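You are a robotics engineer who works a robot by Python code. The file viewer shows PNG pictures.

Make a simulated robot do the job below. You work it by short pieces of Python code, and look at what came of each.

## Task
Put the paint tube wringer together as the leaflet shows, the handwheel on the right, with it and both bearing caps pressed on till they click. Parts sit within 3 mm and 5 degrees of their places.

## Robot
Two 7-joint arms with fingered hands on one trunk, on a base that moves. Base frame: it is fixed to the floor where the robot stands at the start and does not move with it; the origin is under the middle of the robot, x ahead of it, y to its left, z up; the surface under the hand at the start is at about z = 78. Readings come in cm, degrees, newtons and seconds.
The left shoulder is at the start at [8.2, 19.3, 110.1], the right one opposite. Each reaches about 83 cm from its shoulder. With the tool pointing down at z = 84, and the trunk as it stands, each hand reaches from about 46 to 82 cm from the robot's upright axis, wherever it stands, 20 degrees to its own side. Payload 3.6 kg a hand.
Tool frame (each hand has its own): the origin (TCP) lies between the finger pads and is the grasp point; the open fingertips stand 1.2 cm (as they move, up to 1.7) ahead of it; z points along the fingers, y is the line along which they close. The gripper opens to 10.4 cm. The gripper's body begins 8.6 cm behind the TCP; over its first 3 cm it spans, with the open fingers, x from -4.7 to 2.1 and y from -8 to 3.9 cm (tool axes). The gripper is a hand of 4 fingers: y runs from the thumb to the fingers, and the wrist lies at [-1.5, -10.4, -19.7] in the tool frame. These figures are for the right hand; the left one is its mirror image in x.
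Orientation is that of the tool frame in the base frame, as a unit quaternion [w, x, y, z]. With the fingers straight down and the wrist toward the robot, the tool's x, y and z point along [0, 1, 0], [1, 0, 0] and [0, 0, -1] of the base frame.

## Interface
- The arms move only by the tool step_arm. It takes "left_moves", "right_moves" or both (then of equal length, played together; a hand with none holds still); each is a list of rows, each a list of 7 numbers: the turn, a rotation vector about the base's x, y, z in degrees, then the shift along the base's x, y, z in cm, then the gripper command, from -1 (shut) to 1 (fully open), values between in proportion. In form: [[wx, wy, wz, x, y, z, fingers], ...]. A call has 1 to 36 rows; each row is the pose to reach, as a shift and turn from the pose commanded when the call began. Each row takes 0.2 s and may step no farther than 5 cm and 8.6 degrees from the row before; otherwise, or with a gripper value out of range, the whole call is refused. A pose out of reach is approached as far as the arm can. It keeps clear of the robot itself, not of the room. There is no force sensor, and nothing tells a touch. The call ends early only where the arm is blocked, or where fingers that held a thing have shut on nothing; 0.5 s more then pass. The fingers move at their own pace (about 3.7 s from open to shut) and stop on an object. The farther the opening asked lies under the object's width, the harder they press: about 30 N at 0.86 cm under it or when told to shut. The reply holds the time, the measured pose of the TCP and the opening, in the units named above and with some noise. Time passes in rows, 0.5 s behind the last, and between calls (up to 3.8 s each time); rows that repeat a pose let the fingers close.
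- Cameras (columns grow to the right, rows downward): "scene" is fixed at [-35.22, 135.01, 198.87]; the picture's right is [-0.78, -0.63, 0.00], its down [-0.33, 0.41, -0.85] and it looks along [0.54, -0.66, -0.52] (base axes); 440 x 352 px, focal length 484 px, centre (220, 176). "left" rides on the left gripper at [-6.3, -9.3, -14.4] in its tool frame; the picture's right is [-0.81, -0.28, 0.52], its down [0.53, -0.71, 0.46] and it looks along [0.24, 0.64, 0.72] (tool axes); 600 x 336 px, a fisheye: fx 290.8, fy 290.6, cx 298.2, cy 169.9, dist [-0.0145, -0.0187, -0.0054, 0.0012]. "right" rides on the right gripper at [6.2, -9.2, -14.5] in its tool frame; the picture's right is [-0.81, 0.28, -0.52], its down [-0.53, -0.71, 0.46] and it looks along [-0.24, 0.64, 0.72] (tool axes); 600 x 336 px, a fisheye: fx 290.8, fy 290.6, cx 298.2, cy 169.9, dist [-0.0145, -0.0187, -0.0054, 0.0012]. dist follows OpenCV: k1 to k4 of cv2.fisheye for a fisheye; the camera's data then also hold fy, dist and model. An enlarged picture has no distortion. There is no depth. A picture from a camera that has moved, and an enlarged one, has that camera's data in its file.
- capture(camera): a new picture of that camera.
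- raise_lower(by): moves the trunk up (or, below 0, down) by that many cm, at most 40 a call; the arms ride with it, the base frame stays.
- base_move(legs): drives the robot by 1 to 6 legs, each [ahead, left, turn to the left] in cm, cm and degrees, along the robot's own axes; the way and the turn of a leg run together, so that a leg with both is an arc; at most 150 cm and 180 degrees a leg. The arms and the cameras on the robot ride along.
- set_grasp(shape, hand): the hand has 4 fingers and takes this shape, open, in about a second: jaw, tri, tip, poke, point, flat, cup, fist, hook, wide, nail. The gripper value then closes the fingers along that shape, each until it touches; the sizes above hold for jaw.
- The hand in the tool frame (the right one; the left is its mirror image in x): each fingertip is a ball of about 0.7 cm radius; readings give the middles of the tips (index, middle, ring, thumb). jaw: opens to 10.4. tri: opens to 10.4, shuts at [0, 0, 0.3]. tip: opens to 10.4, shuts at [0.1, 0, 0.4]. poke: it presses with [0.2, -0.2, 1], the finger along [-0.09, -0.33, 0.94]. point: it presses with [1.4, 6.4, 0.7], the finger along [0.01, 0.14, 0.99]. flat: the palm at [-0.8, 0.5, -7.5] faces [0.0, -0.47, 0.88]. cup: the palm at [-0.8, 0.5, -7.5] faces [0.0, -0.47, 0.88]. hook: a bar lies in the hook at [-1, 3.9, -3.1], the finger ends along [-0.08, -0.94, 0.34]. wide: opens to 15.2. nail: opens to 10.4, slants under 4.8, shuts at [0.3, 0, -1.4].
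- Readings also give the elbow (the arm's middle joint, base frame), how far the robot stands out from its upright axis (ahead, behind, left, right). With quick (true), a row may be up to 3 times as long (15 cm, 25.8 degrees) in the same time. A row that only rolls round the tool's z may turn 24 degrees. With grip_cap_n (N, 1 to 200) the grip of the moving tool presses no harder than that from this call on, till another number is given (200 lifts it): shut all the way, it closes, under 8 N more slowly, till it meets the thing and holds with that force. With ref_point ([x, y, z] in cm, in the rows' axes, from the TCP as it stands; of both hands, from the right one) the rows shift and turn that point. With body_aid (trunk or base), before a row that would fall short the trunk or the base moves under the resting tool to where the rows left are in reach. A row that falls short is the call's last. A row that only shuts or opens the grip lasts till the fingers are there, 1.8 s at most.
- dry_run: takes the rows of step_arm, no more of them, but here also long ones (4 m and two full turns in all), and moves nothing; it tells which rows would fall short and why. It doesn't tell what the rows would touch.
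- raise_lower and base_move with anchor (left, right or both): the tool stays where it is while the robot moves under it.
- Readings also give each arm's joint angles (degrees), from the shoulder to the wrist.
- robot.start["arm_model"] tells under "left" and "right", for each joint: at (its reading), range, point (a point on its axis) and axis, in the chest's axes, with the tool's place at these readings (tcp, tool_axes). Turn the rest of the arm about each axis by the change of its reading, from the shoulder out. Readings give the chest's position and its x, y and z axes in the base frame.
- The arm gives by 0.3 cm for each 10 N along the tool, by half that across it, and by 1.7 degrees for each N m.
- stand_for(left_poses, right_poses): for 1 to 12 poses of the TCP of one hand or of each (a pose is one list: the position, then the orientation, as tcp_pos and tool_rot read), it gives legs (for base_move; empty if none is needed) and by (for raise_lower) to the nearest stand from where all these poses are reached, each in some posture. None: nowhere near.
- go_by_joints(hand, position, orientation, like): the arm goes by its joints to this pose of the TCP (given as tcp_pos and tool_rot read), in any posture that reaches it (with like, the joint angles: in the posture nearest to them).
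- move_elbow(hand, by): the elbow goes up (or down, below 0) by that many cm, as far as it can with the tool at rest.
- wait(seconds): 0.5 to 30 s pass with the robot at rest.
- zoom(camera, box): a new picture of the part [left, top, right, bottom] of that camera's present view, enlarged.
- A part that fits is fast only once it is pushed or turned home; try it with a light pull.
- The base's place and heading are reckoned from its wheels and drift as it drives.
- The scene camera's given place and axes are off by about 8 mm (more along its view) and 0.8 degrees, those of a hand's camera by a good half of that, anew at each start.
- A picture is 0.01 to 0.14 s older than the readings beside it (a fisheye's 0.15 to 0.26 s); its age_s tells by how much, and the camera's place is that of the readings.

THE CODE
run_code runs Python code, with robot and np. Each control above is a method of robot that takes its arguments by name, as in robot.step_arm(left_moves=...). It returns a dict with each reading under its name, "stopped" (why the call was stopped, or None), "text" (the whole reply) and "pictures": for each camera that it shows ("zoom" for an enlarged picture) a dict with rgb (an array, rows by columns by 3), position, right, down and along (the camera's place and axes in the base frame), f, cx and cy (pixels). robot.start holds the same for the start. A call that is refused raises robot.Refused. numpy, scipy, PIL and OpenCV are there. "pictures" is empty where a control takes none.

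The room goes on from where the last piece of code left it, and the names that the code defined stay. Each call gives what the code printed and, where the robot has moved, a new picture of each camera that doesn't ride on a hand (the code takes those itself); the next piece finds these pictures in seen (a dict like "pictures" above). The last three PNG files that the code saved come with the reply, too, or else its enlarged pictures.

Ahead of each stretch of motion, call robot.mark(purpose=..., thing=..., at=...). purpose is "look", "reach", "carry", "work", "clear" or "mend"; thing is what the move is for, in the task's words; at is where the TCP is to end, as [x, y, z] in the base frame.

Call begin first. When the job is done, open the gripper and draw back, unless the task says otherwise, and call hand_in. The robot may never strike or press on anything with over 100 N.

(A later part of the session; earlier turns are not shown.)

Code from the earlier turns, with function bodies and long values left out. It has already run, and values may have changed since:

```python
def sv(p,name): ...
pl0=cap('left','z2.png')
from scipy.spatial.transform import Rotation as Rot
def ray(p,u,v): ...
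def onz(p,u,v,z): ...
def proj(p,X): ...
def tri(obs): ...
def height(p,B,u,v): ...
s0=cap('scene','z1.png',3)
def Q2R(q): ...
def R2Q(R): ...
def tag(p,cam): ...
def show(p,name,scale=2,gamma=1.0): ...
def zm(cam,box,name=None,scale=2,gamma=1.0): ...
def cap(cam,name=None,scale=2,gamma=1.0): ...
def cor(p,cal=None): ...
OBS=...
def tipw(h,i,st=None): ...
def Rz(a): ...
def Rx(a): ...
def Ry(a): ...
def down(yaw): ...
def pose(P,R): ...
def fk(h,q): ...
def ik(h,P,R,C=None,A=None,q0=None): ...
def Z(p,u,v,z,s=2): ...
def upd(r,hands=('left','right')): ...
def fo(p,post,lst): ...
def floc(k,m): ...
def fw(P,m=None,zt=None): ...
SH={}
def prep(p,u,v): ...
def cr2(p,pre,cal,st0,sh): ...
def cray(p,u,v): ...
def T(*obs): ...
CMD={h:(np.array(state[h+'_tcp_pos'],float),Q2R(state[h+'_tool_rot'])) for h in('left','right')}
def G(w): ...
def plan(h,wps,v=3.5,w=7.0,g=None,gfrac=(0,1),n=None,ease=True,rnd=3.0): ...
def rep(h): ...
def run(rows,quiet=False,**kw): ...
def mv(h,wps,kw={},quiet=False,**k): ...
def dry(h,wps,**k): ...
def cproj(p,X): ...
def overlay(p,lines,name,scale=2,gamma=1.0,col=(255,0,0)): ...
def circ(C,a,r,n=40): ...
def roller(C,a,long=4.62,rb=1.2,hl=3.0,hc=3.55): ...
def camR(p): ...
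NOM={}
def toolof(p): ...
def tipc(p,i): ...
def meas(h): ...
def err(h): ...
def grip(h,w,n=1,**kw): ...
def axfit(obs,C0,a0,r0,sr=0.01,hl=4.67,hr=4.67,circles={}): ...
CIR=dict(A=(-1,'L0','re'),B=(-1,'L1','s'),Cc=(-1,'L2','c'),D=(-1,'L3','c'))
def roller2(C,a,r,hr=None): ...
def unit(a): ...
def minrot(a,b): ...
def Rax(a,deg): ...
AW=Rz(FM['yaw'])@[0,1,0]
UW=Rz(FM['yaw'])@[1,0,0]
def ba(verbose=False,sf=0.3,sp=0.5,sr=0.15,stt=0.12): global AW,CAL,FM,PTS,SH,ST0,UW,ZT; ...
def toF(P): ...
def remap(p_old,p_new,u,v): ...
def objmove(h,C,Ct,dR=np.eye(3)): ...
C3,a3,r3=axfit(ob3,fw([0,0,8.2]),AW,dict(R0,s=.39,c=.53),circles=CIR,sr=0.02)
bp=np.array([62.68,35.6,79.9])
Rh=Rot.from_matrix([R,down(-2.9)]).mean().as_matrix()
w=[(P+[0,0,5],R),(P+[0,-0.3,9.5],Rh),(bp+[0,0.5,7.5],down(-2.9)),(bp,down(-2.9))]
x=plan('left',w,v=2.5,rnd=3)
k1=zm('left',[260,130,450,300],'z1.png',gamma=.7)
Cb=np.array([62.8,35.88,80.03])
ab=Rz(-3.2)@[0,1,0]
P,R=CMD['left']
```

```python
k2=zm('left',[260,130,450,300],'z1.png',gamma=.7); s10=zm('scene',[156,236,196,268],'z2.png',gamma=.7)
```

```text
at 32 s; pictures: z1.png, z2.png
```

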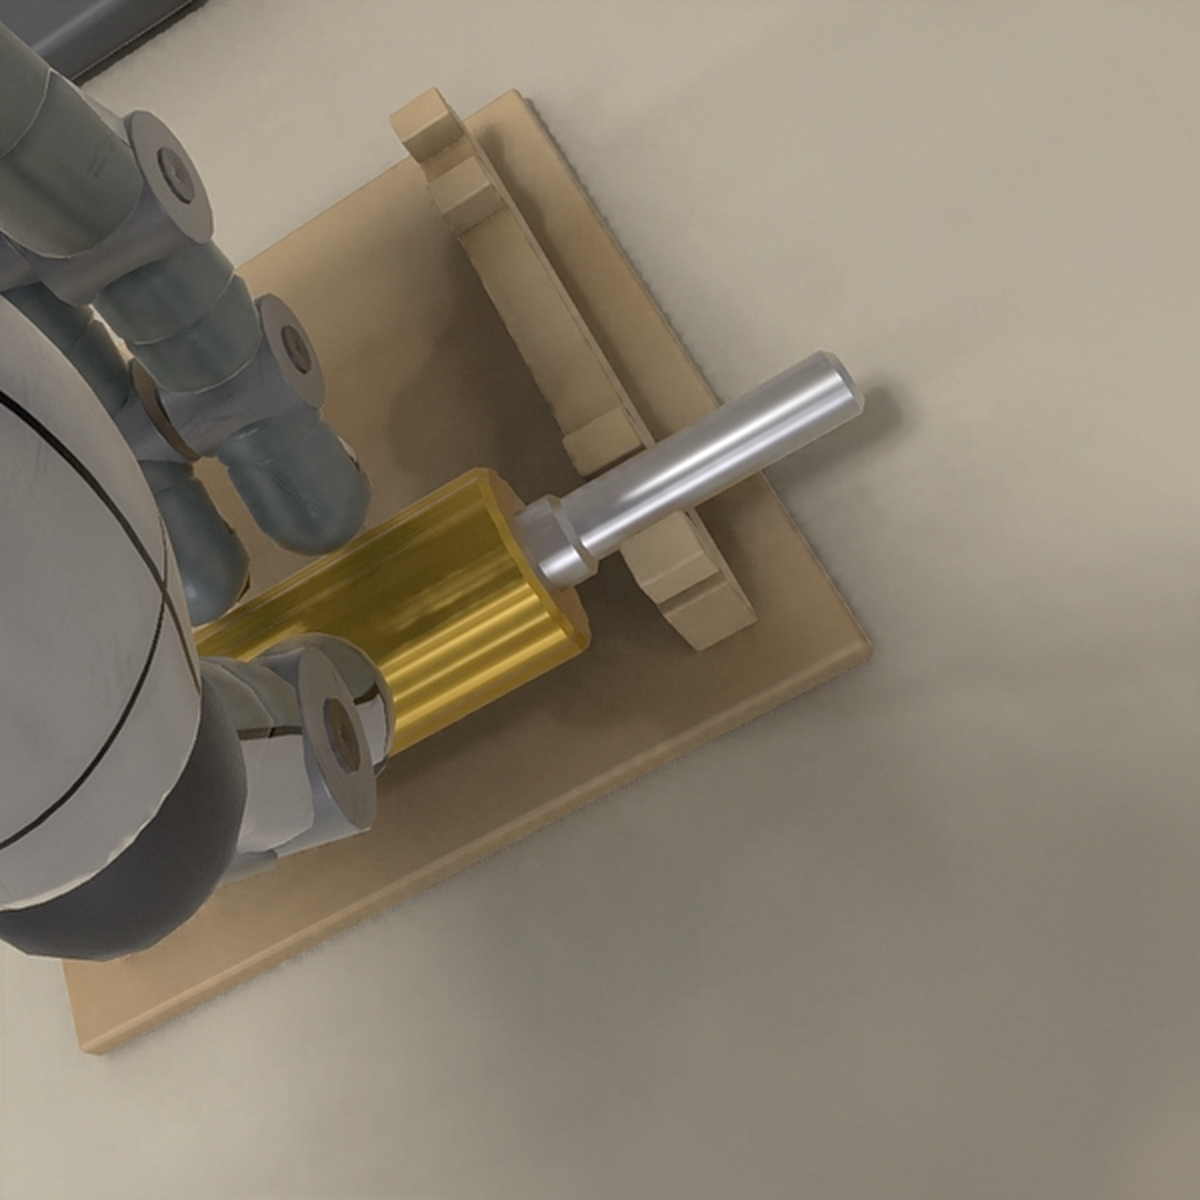

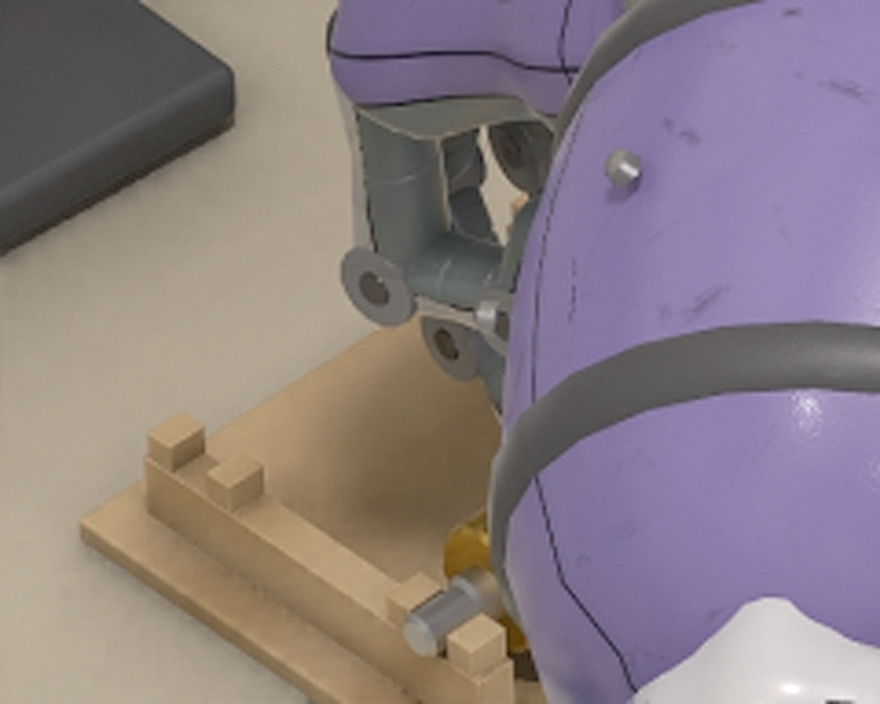

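```python
robot.mark(purpose='mend',thing='brass roller',at=bp.tolist())
grip('left',3.5,1,quiet=True)
mv('left',[(bp+[-0.08,0.0,-0.15],down(-2.9))],v=1.2)
grip('left',0,2,grip_cap_n=7)
```

```text
left tcp [62.63 35.75 79.82] dP [0.03 0.15 0.07] dR [-0.17 -0.32 -0.34] w 3.2 q [86.7, 24.3, -65.8, 105.3, 31.0, -80.5, 50.6] elbow [34.14, 59.67, 93.9] t 34.5 chest [16.24, 24.17, 111.25]
  tips [[-0.91, 2.39, 0.4], [0.89, 2.44, 0.44], [2.5, -0.75, -5.6], [-0.02, -2.5, 0.37]]
left tcp [62.63 35.74 79.79] dP [0.03 0.14 0.04] dR [-0.17 -0.32 -0.42] w 1.64 q [86.6, 24.3, -65.8, 105.3, 31.0, -80.5, 50.6] elbow [34.14, 59.67, 93.9] t 36.8 chest [16.25, 24.17, 111.25]
  tips [[-0.77, 1.61, 0.48], [0.89, 1.65, 0.35], [2.48, -0.53, -6.55], [0.0, -1.42, 0.35]]
at 37 s; pictures: scene
```

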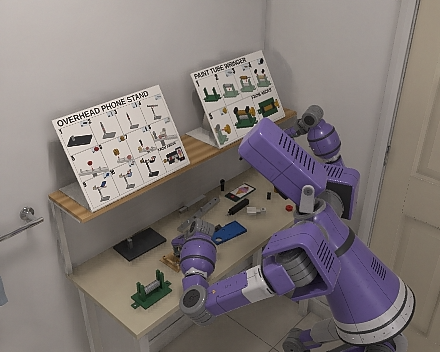

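```python
k3=zm('left',[260,130,450,300],'z1.png',gamma=.7); s10=zm('scene',[156,240,196,272],'z2.png',gamma=.7)
print(robot.dry_run(left_moves=[[0,0,0,0,0,0,-1]])['text'])
```

```text
every row is in reach
left fingertips at the last pose, as now bent (base frame): [[64.2, 34.8, 79.5], [64.3, 36.5, 79.5], [62.3, 38.2, 86.4], [61.2, 35.8, 79.6]]
at 37 s; pictures: scene, z1.png, z2.png
```

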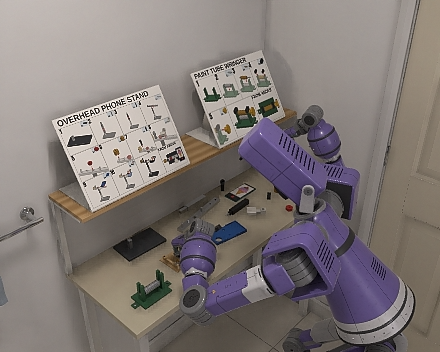

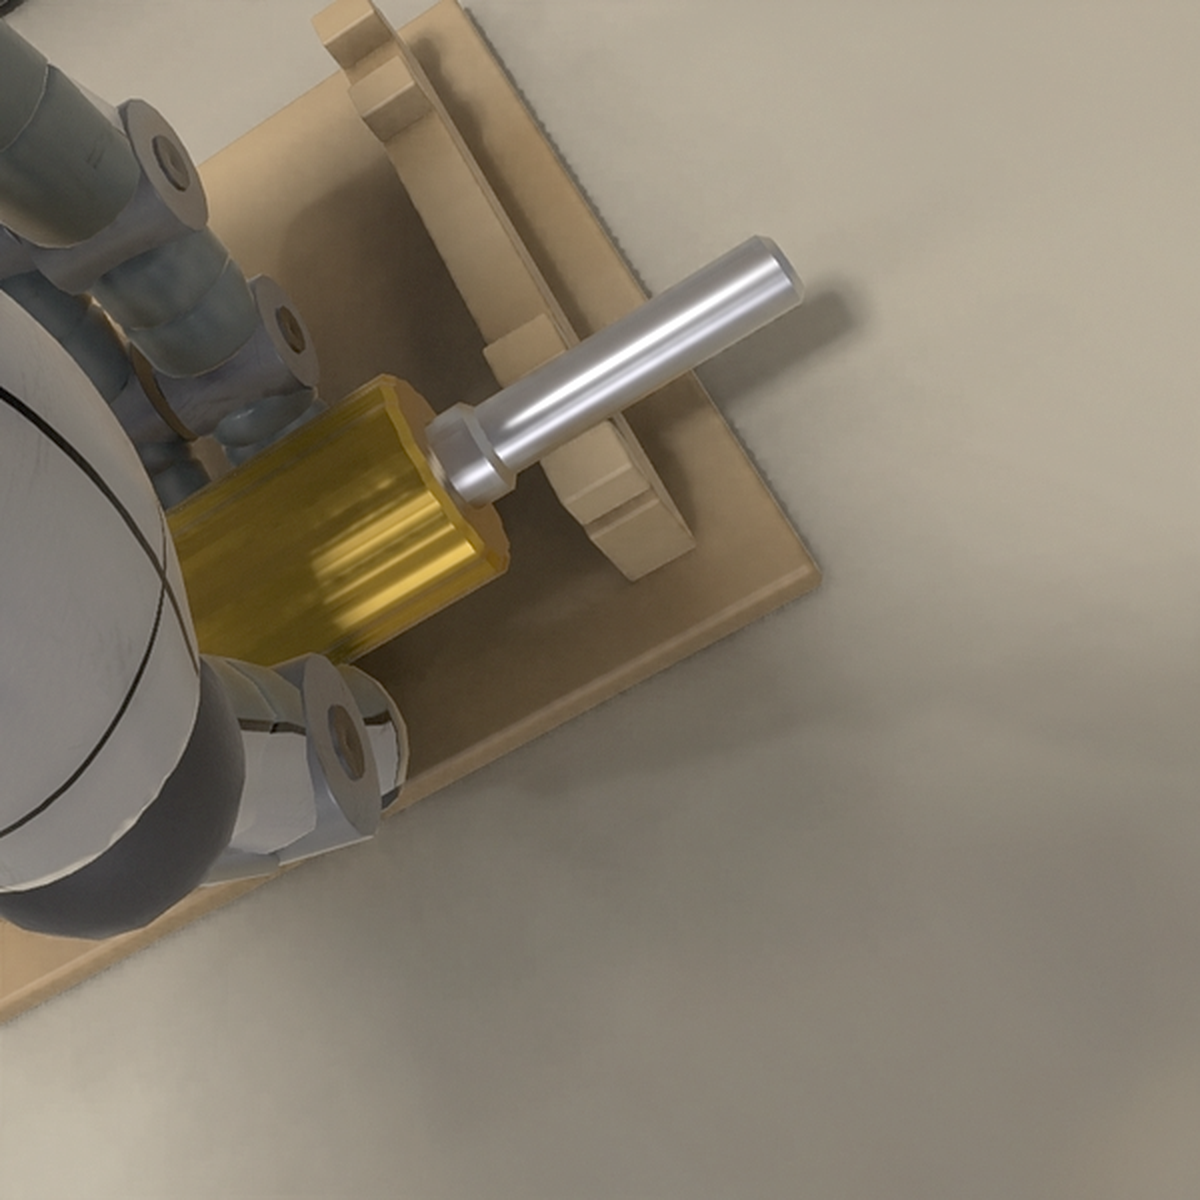

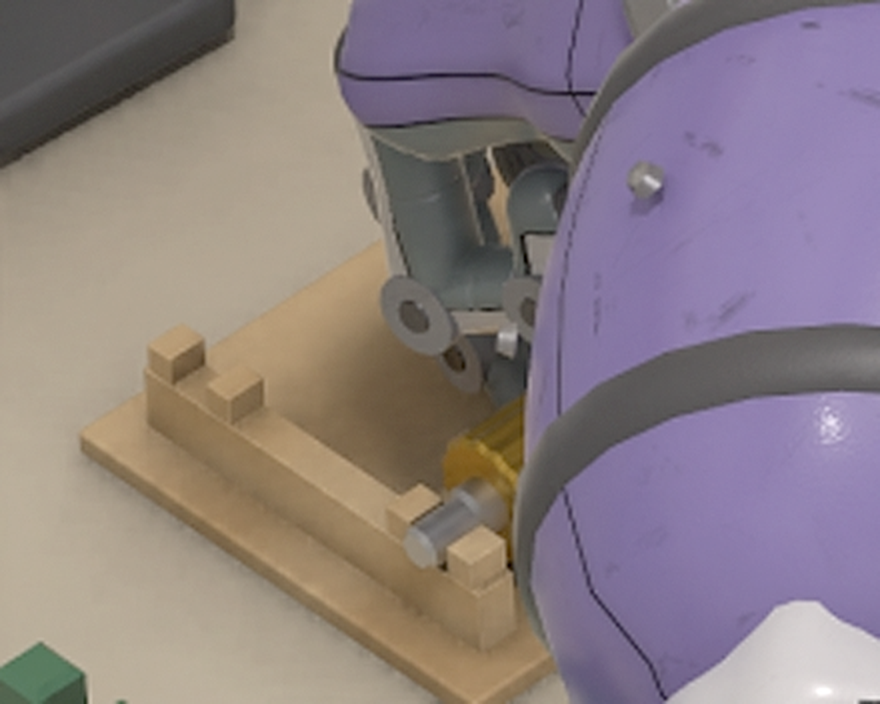

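```python
robot.mark(purpose='carry',thing='brass roller',at=[60.4,55.0,83.5])
P,R=CMD['left']
mv('left',[(P+[0,0,2.5],R)],v=0.9,ease=False)
k4=zm('left',[260,130,450,300],'z1.png',gamma=.7); s10=zm('scene',[156,236,196,268],'z2.png',gamma=.7)
```

```text
left tcp [62.77 35.73 82.43] dP [0.17 0.13 0.18] dR [-0.17 -0.32 -0.34] w 1.62 q [88.7, 24.1, -64.0, 106.8, 33.4, -83.6, 50.2] elbow [34.73, 59.69, 94.69] t 38.4 chest [16.26, 24.17, 111.24]
  tips [[-0.77, 1.61, 0.48], [0.89, 1.65, 0.35], [2.57, -0.47, -6.56], [0.0, -1.42, 0.35]]
at 38 s; pictures: scene, z1.png, z2.png
```

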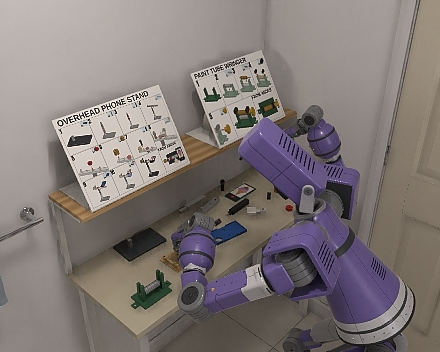

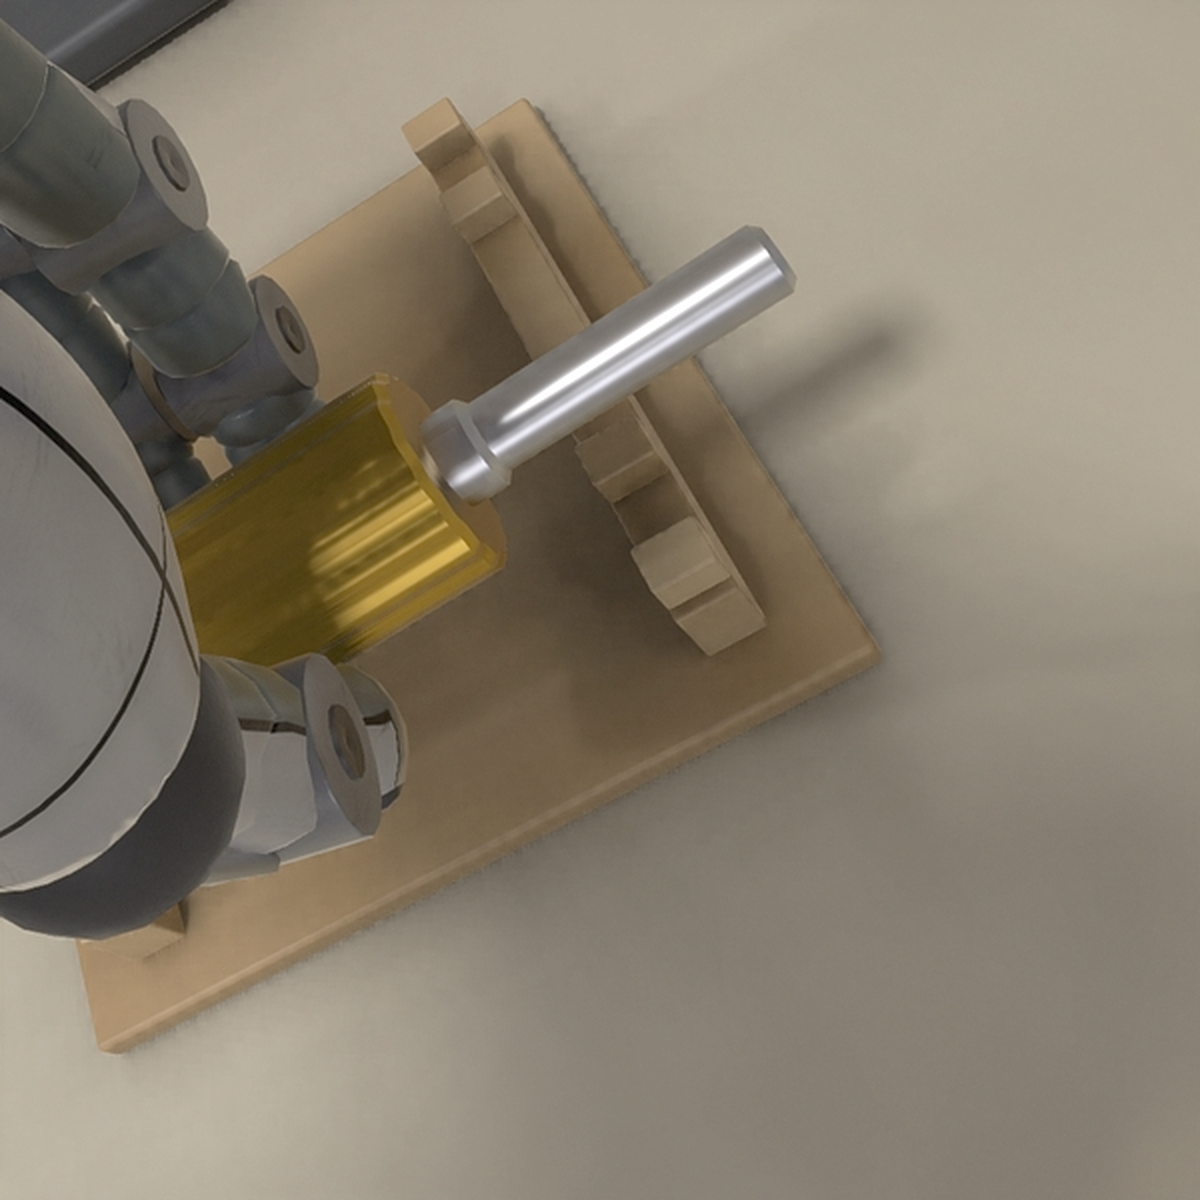

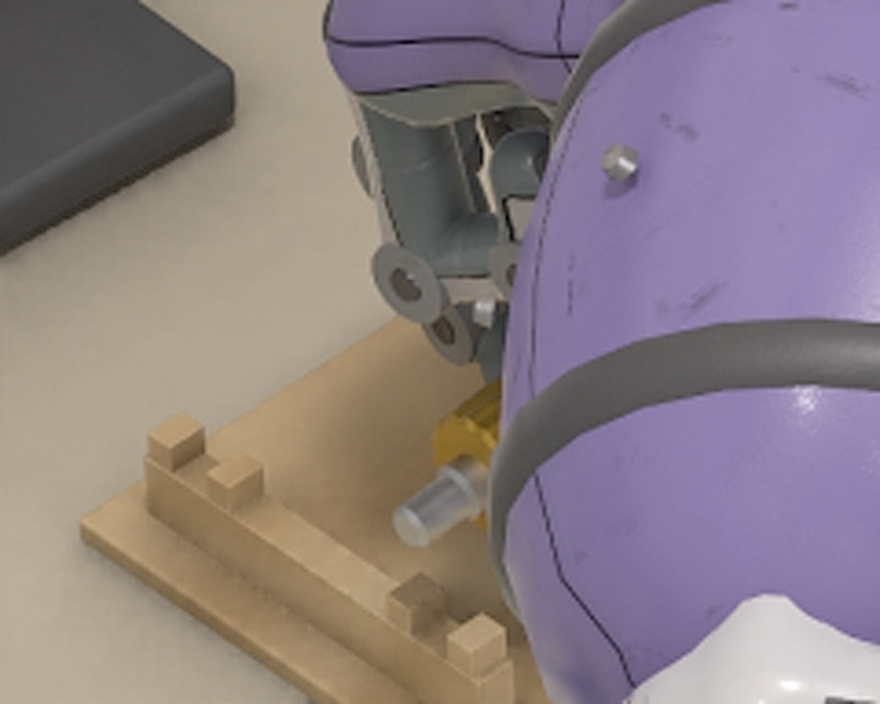

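```python
P,R=CMD['left']
Rn=Rax(UW,2.7)@down(-3.0); t=fw([-0.15,-0.25,8.6])
w=[(P+[0,0,3.5],R),([62,42,88.8],R),(t+[0,0,2.2],Rn),(t,Rn)]
x=plan('left',w,v=2.2,rnd=2.5); print((x[:,3:6]+P).round(1).tolist())
run({'left':x})
```

```text
[[62.6, 35.6, 82.9], [62.6, 35.6, 84.3], [62.5, 36.6, 86.1], [62.3, 38.4, 87.1], [62.2, 40.3, 88.0], [61.9, 42.2, 88.6], [61.7, 44.3, 88.8], [61.4, 46.3, 88.8], [61.1, 48.4, 88.8], [60.9, 50.4, 88.8], [60.6, 52.5, 88.8], [60.3, 54.5, 88.4], [60.3, 55.0, 87.3], [60.3, 55.0, 86.6]]
left tcp [60.18 55.06 86.59] dP [-0.07  0.06  0.01] dR [-0.19 -0.15 -0.17] w 1.62 q [87.3, 50.3, -51.4, 109.7, 51.5, -74.9, 30.1] elbow [25.3, 70.02, 99.04] t 41.7 chest [16.22, 24.19, 111.26]
  tips [[-0.77, 1.61, 0.48], [0.89, 1.65, 0.35], [2.57, -0.47, -6.56], [0.06, -1.41, 0.32]]
at 42 s; pictures: scene
```

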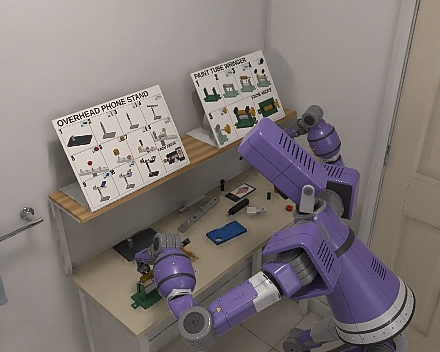

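```python
k5=zm('left',[285,140,425,280],'z1.png',gamma=.7); s11=zm('scene',[124,260,179,304],'z2.png',gamma=.7,scale=3); k5b=zm('left',[260,160,440,336],'z3.png',gamma=.7)
```

```text
at 42 s; pictures: z1.png, z2.png, z3.png
```

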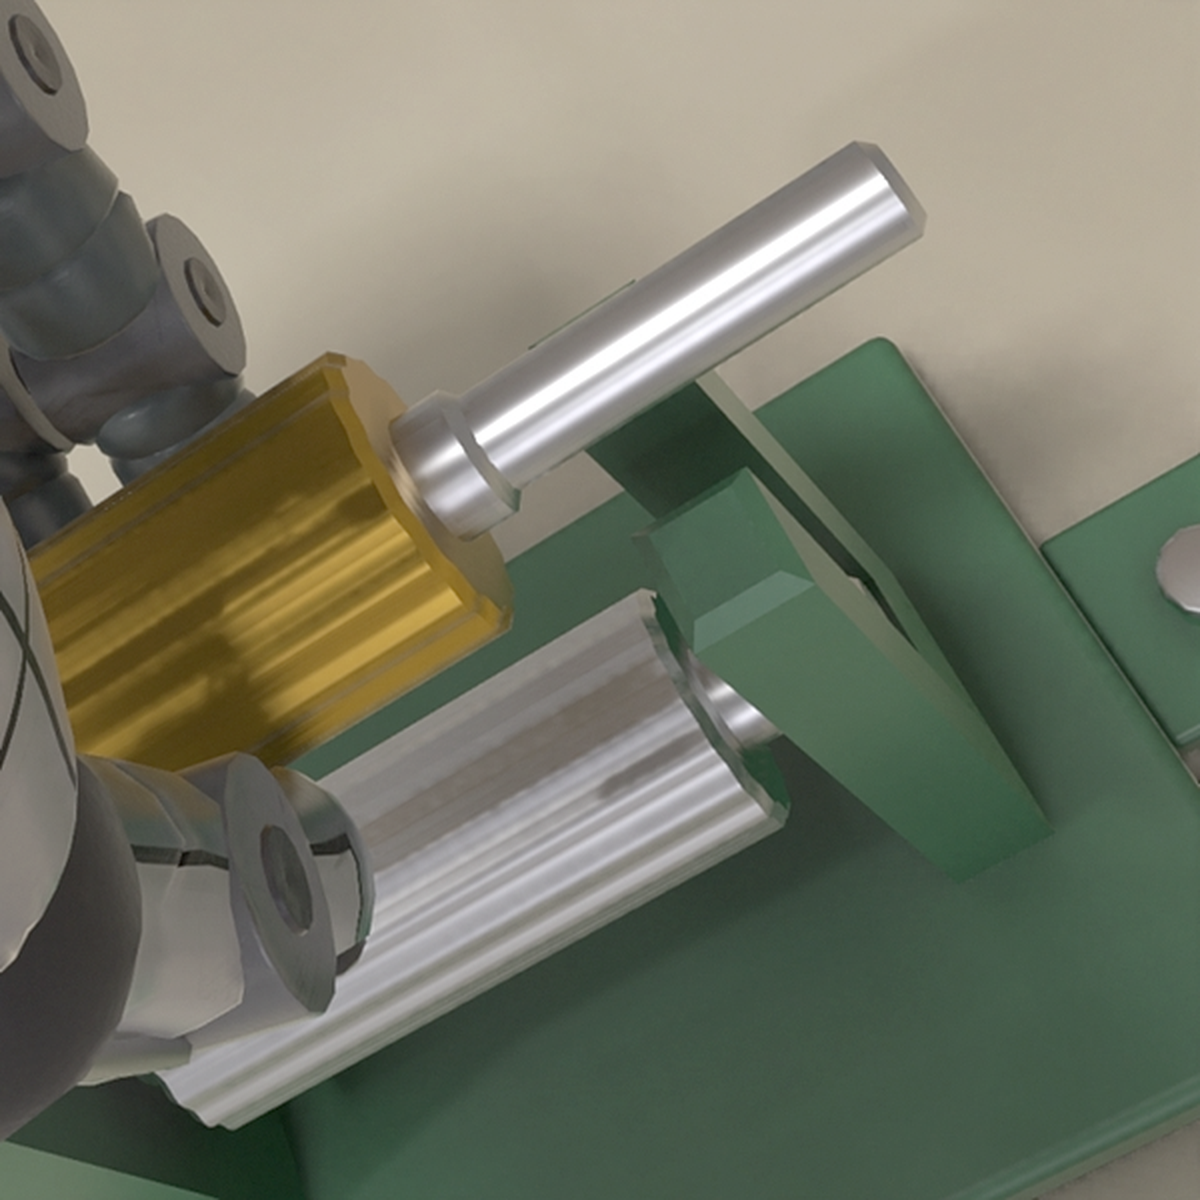

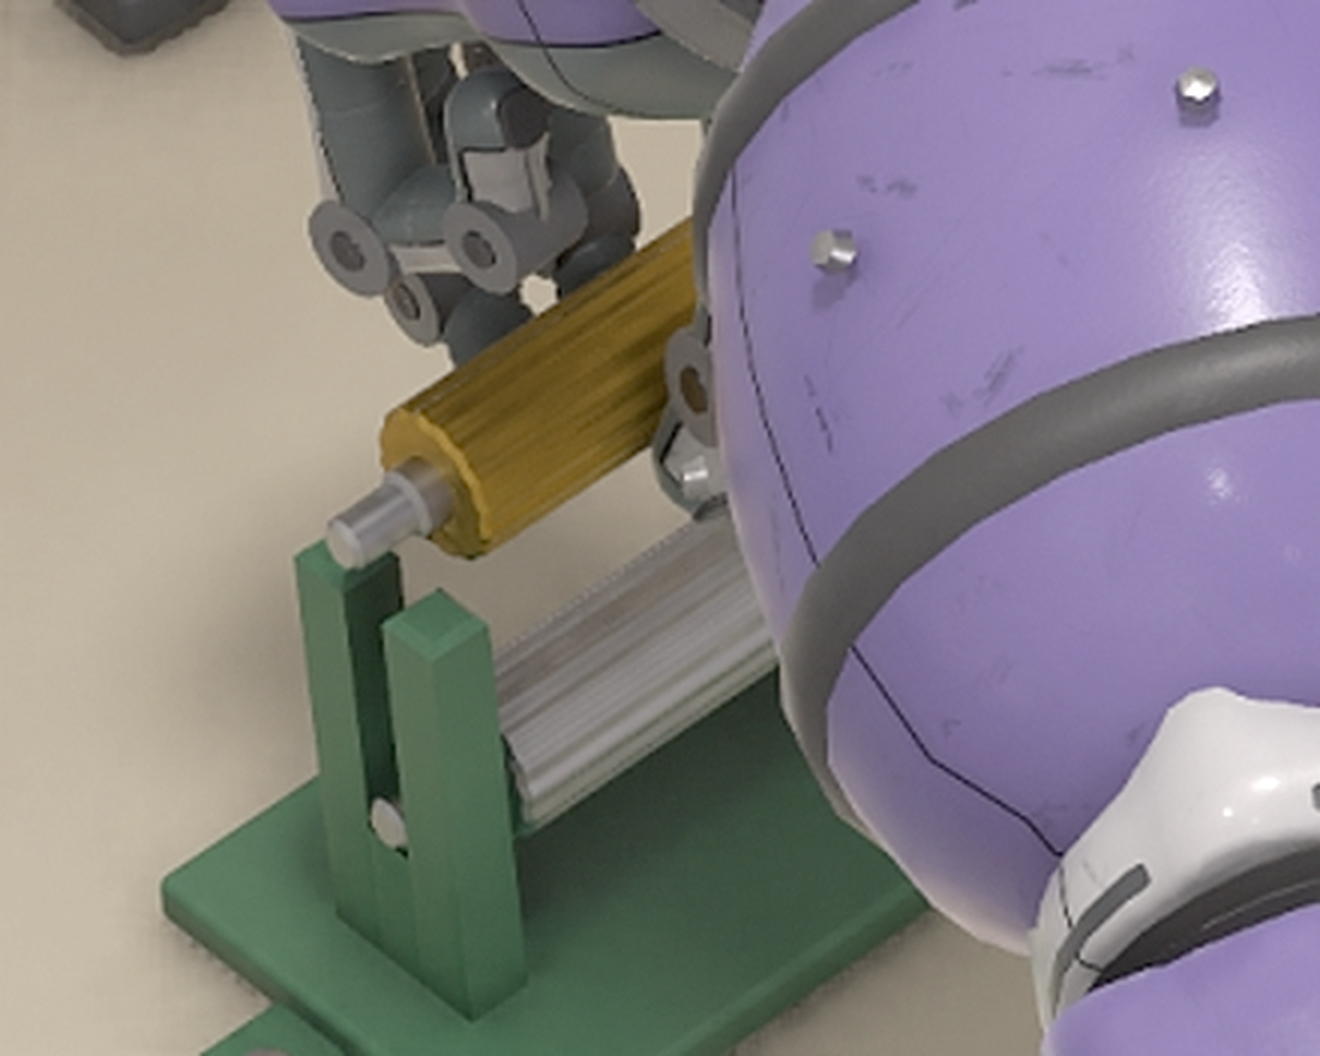

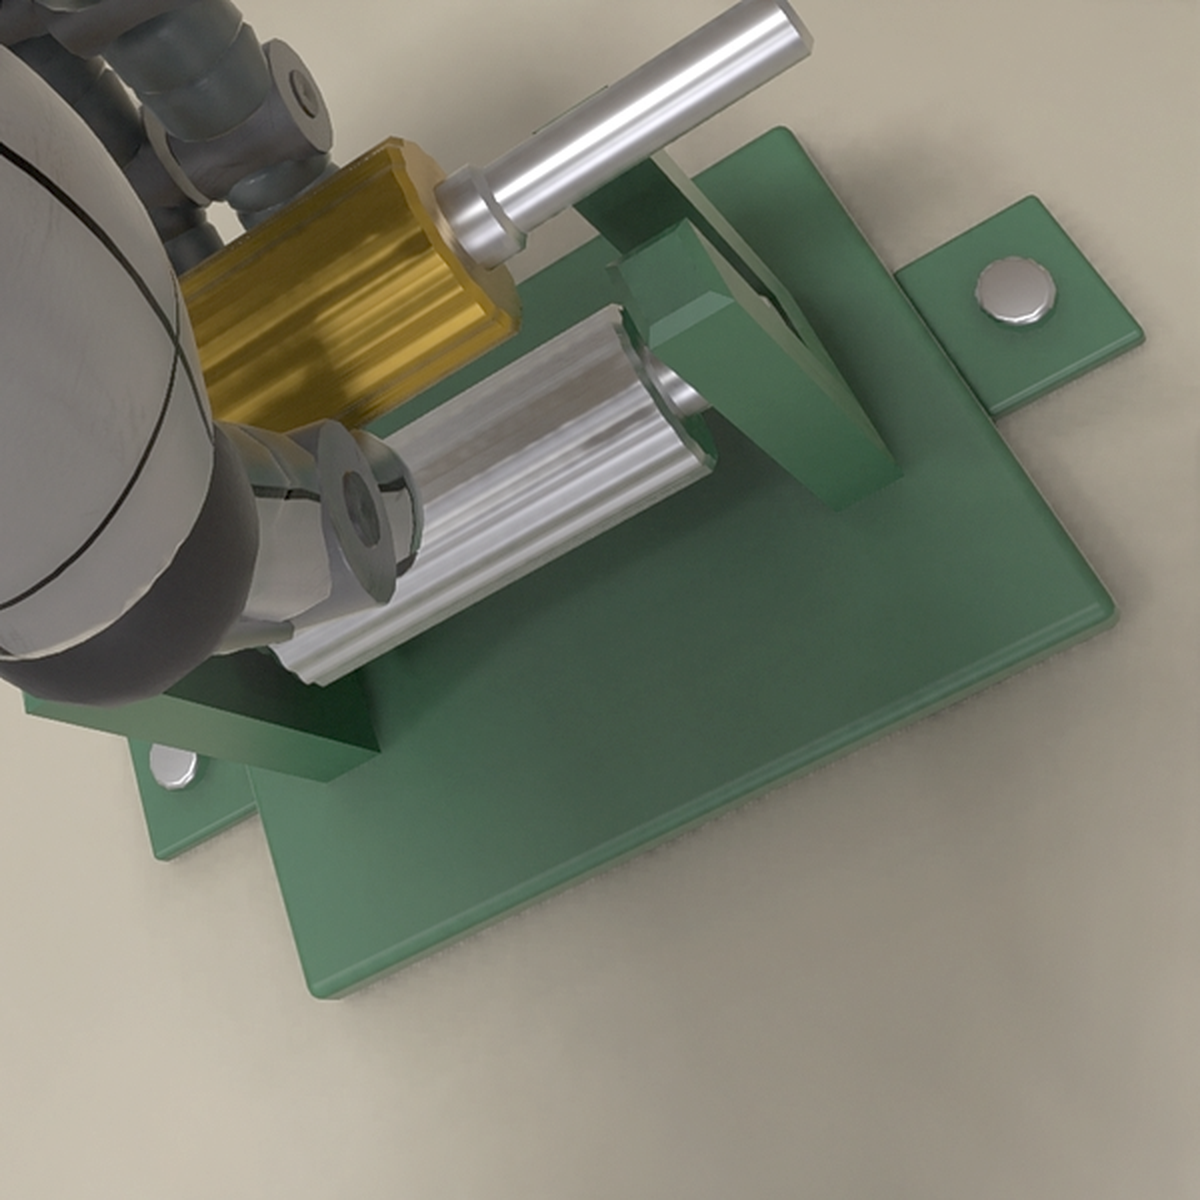

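```python
fo(k5,-1,[(-2,1,'H',694,652),(-2,-1,'H',814,583),(-1,1,'H',634,537),(-1,-1,'H',747,466),(2,1,'H',529,348),(2,-1,'H',633,280),(-2,1,'hb',957,883),(-2,-1,'hb',1055,831)])
fo(k5b,1,[(-2,1,'H',26,712),(-2,1,'hb',326,783),(-2,-1,'hb',381,751)]); OBS['screwR'].append((k5b,1017,288))
ba(); print(SH[k5['shot']])
def wcor(p,X):
    e=SH.get(p['shot'],np.zeros(6)); return X+e[3:]+np.cross(np.radians(e[:3]),X-np.array(p['st'][p['cam']+'_tcp_pos']))
tp=[wcor(k5,tipc(k5,i)) for i in(0,1,3)]; print([toF(t) for t in tp]); mid=(tp[0]+tp[1])/4+tp[2]/2
ob4=[(k5,'R',902,180),(k5,'s',856,141),(k5,'s',470,396),(k5,'s',921,235),(k5,'s',525,487),(k5,'c',440,391),(k5,'c',400,416),(k5,'c',518,510),(k5,'c',474,538),(k5,'b',327,353),(k5,'b',35,547),(k5,'b',505,632),(k5,'b',290,762),
 (k5,'Cc',452,430),(k5,'Cc',472,467),(k5,'Cc',497,500),(k5,'D',391,432),(k5,'D',403,467),(k5,'D',428,508),(k5,'D',455,535),(k5,'B',885,187)]
ob4+=[(s11,k,u/1.5,v/1.5) for k,u,v in[('L',343,545),('s',335,516),('s',386,482),('s',363,568),('s',414,532),('b',408,405),('b',690,217),('b',484,556),('b',652,447)]]
for ex in ([],[((mid+[0,0,20],np.array([0,0,-1.])),'m',0.04,0)]):
    C4,a4,r4=axfit(ob4+ex,fw([0.1,0,8.9]),AW,dict(s=.394,c=.515,b=1.175,L1=6.9,L2=3.49,L3=3.06,m=0),hr=7.0,circles=CIR,sr=0.015)
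    print('frame coords',toF(C4),'left',toF(C4+a4*4.2),'right',toF(C4-a4*4.2))
```

```text
res ('left', 0) c2 0.08
res ('left', 7) (-1, 1, -1, 'hs') 0.05
cost 85.0 682 {'scene': array([-0.55, -0.1 ,  0.54,  0.49, -0.79, -0.03,  0.01]), 'left': array([-0.62, -0.42,  0.09,  0.93,  0.84,  0.39,  0.01]), 'right': array([-0.09, -0.02, -0.32,  0.25,  0.  , -0.42,  0.03])} ZT 77.98 st0 [-0.21 -0.21 -0.04] {'x': 60.43, 'y': 55.25, 'yaw': -3.31, 'S': 8.39, 't': 0.99, 'w': 2.98, 's': 0.85, 'H': 7.55, 'hb': 0.74, 'hs': 3.12}
[ 0.1   0.02 -0.03 -0.12 -0.07  0.04]
[array([ 1.43, -0.94,  8.15]), array([1.47, 0.71, 8.35]), array([-1.59, -0.12,  8.33])]
cost 15.9 [60.49 55.52 86.84] [0.048, 0.999, 0.002] {'s': 0.385, 'c': 0.512, 'b': 1.185, 'L1': 6.893, 'L2': 3.496, 'L3': 3.074, 'm': 0.0} sd [0.032, 0.009, 0.046, 0.006, 0.009]
frame coords [0.04 0.27 8.87] left [0.   4.47 8.88] right [ 0.08 -3.93  8.86]
cost 17.5 [60.46 55.52 86.88] [0.05, 0.999, -0.001] {'s': 0.384, 'c': 0.51, 'b': 1.183, 'L1': 6.892, 'L2': 3.511, 'L3': 3.09, 'm': 0.043} sd [0.028, 0.008, 0.04, 0.006, 0.009]
frame coords [0.01 0.27 8.91] left [-0.02  4.47  8.9 ] right [ 0.04 -3.93  8.91]
at 42 s; pictures: none, as the robot has not moved
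```

```python
w=[objmove('left',C4,fw([0,-0.03,8.35])),objmove('left',C4,fw([0,-0.03,5.85]))]
mv('left',w,v=0.45,rnd=0.15)
print(err('left'))
k6=zm('left',[285,120,425,260],'z1.png',gamma=.7); s12=zm('scene',[124,264,179,308],'z2.png',gamma=.7,scale=2)
```

```text
left tcp [60.31 54.82 83.61] dP [0.09 0.12 0.09] dR [-0.19 -0.15 -0.17] w 1.67 q [84.0, 49.8, -52.5, 108.9, 48.4, -71.7, 30.5] elbow [24.63, 69.54, 98.02] t 43.9 chest [16.22, 24.19, 111.26]
  tips [[-0.92, 1.66, 0.32], [0.92, 1.55, 0.27], [2.57, -0.47, -6.56], [0.06, -1.41, 0.32]]
(array([0.07, 0.13, 0.1 ]), array([-0.27, -0.17, -0.15]))
at 44 s; pictures: scene, z1.png, z2.png
```

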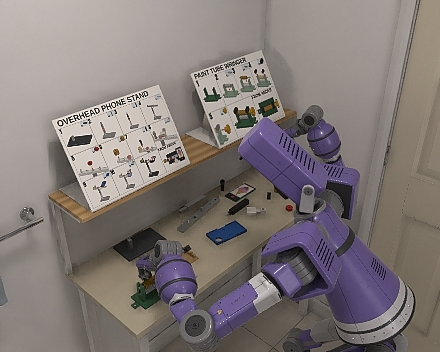

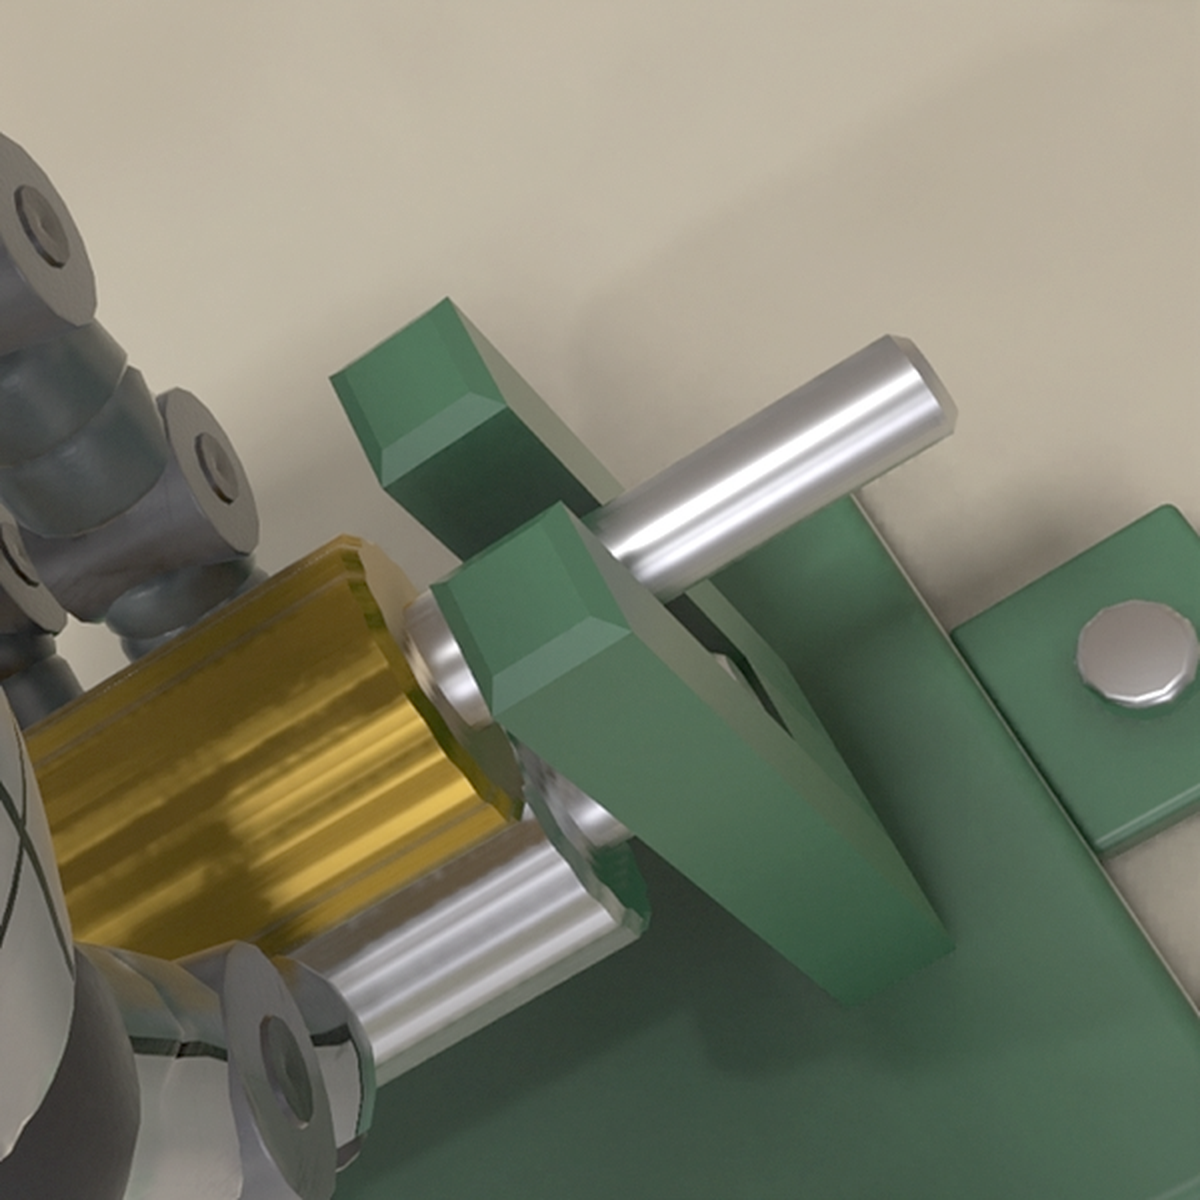

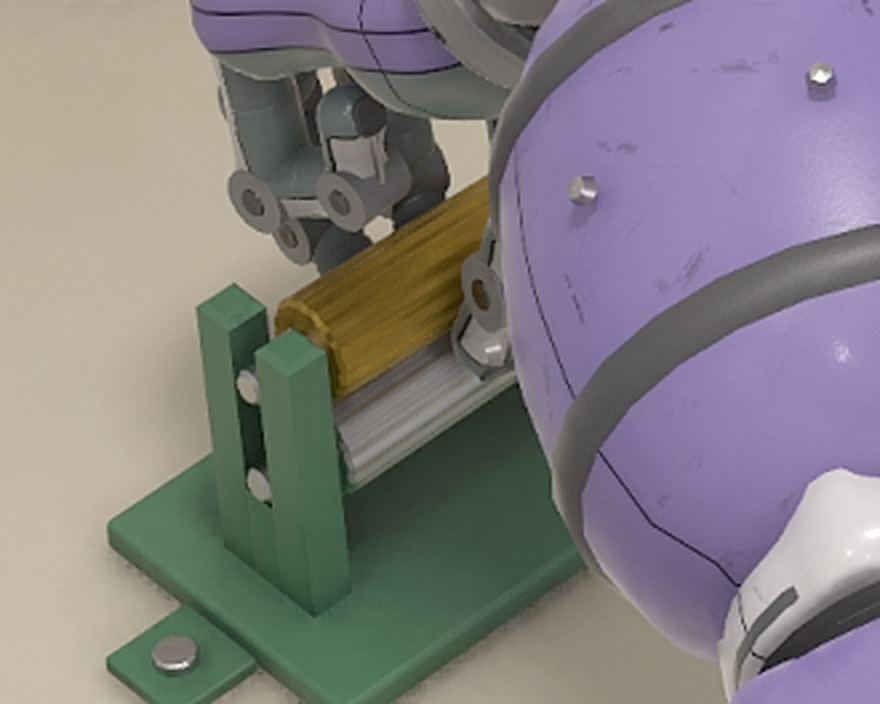

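```python
targets=[fw([0,4.2,8]),fw([0,-4.2,8]),fw([0,-8,6])]
def spheres(h,P,R,pts):
    S=[(pts[3]+(pts[5]-pts[3])*t,r) for t,r in[(0,6),(.3,5.5),(.55,7),(.75,6.5),(1,5.5)]]+[(pts[1]+(pts[3]-pts[1])*t,6) for t in(.3,.6)]+[(pts[6],5)]
    sg=1 if h=='right' else -1
    S+=[(P+R@np.array([x*sg,y,z]),r) for x,y,z,r in[(-1.5,-6,-14,5),(-1.2,0,-9,4.5),(-1,0,-4,4),(0,0,0,3)]]
    return S
def segd(X,A,B):
    t=np.clip((X-A)@(B-A)/((B-A)@(B-A)),0,1); return np.linalg.norm(X-A-t*(B-A))
res=[]
for x_,y_,z_,yw in [(x_,y_,z_,yw) for x_ in(40,45,50,56,62) for y_ in(62,70,78) for z_ in(86,94,102) for yw in(-30,0,25)]:
    P=np.array([x_,y_,z_],float); R=down(yw); Rc=R@NOM['left'][1]; pp=dict(pl0,position=P+R@NOM['left'][0],right=Rc[:,0],down=Rc[:,1],along=Rc[:,2]); uv=proj(pp,targets)
    if uv[:,0].min()<345 or uv[:,0].max()>540 or uv[:,1].min()<20 or uv[:,1].max()>320: continue
    q,e,pts=ik('left',P,R)
    if e>0.1: continue
    cl=min(segd(X,t,s0['position'])-r for X,r in spheres('left',P,R,pts) for t in targets)
    res.append((round(cl,1),x_,y_,z_,yw,round(np.linalg.norm(pp['position']-targets[1])),q.round(0).tolist(),pts[3].round(0).tolist(),uv[1].round(0).tolist()))
for r_ in sorted(res,reverse=True)[:25]: print(r_)
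```

```text
(np.float64(-0.3), 40, 70, 94, 25, 35, [40.0, 49.0, 29.0, 133.0, 53.0, -110.0, 24.0], [11.0, 68.0, 91.0], [495.0, 43.0])
(np.float64(-0.7), 50, 62, 102, 25, 34, [100.0, 65.0, -39.0, 124.0, 65.0, -102.0, 55.0], [20.0, 74.0, 107.0], [460.0, 167.0])
(np.float64(-1.0), 40, 70, 94, 0, 39, [41.0, 49.0, 33.0, 125.0, 68.0, -106.0, -1.0], [11.0, 68.0, 91.0], [405.0, 32.0])
(np.float64(-1.6), 50, 62, 102, 0, 36, [97.0, 70.0, -36.0, 119.0, 79.0, -87.0, 27.0], [17.0, 74.0, 107.0], [414.0, 149.0])
(np.float64(-1.6), 50, 62, 94, 25, 27, [87.0, 69.0, -42.0, 128.0, 57.0, -90.0, 58.0], [17.0, 74.0, 105.0], [455.0, 126.0])
(np.float64(-1.6), 40, 62, 102, 25, 40, [99.0, 90.0, -37.0, 140.0, 81.0, -90.0, 59.0], [7.0, 74.0, 112.0], [445.0, 101.0])
(np.float64(-1.8), 50, 78, 94, -30, 40, [82.0, 68.0, -24.0, 77.0, 95.0, -86.0, -43.0], [17.0, 74.0, 104.0], [393.0, 29.0])
(np.float64(-2.2), 45, 62, 102, 25, 37, [98.0, 76.0, -36.0, 133.0, 73.0, -98.0, 58.0], [14.0, 74.0, 108.0], [453.0, 132.0])
(np.float64(-2.3), 56, 62, 102, 25, 32, [104.0, 54.0, -43.0, 112.0, 58.0, -103.0, 50.0], [25.0, 72.0, 106.0], [469.0, 217.0])
(np.float64(-2.4), 45, 70, 102, 25, 38, [96.0, 86.0, -38.0, 122.0, 76.0, -85.0, 43.0], [9.0, 74.0, 110.0], [510.0, 119.0])
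(np.float64(-2.7), 50, 78, 94, 0, 36, [84.0, 80.0, -39.0, 94.0, 88.0, -66.0, -5.0], [12.0, 74.0, 107.0], [502.0, 39.0])
(np.float64(-3.0), 62, 78, 102, -30, 41, [121.0, 40.0, -36.0, 33.0, 75.0, -95.0, -55.0], [32.0, 68.0, 112.0], [483.0, 87.0])
(np.float64(-3.0), 56, 62, 94, 25, 25, [92.0, 58.0, -44.0, 116.0, 51.0, -93.0, 53.0], [23.0, 72.0, 103.0], [468.0, 186.0])
(np.float64(-3.0), 45, 70, 102, 0, 41, [95.0, 89.0, -40.0, 114.0, 92.0, -74.0, 11.0], [8.0, 74.0, 111.0], [441.0, 93.0])
(np.float64(-3.1), 45, 78, 102, 0, 44, [94.0, 88.0, -39.0, 98.0, 96.0, -75.0, -5.0], [8.0, 74.0, 111.0], [481.0, 66.0])
(np.float64(-3.1), 40, 70, 102, 25, 41, [100.0, 99.0, -45.0, 128.0, 83.0, -78.0, 42.0], [3.0, 73.0, 113.0], [498.0, 89.0])
(np.float64(-3.2), 56, 78, 94, -30, 38, [95.0, 56.0, -30.0, 63.0, 86.0, -89.0, -47.0], [24.0, 72.0, 104.0], [433.0, 33.0])
(np.float64(-3.2), 50, 70, 94, 0, 32, [85.0, 81.0, -42.0, 111.0, 81.0, -66.0, 13.0], [11.0, 74.0, 108.0], [456.0, 70.0])
(np.float64(-3.3), 45, 62, 94, 25, 31, [87.0, 82.0, -44.0, 137.0, 62.0, -83.0, 63.0], [11.0, 74.0, 108.0], [444.0, 87.0])
(np.float64(-3.4), 62, 78, 94, -30, 36, [108.0, 43.0, -35.0, 42.0, 78.0, -88.0, -55.0], [30.0, 69.0, 106.0], [478.0, 41.0])
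(np.float64(-3.5), 62, 62, 102, 25, 31, [107.0, 45.0, -46.0, 98.0, 52.0, -100.0, 45.0], [30.0, 69.0, 106.0], [473.0, 273.0])
(np.float64(-3.5), 62, 62, 102, 0, 32, [106.0, 49.0, -43.0, 94.0, 66.0, -89.0, 19.0], [28.0, 70.0, 106.0], [468.0, 229.0])
(np.float64(-3.5), 45, 78, 94, 0, 39, [48.0, 62.0, 18.0, 102.0, 72.0, -90.0, -10.0], [12.0, 72.0, 98.0], [474.0, 21.0])
(np.float64(-3.9), 50, 78, 102, -30, 45, [98.0, 64.0, -26.0, 73.0, 92.0, -98.0, -40.0], [20.0, 74.0, 106.0], [409.0, 70.0])
(np.float64(-4.0), 62, 70, 102, -30, 37, [109.0, 45.0, -36.0, 64.0, 81.0, -93.0, -33.0], [30.0, 70.0, 107.0], [464.0, 134.0])
at 44 s; pictures: none, as the robot has not moved
```

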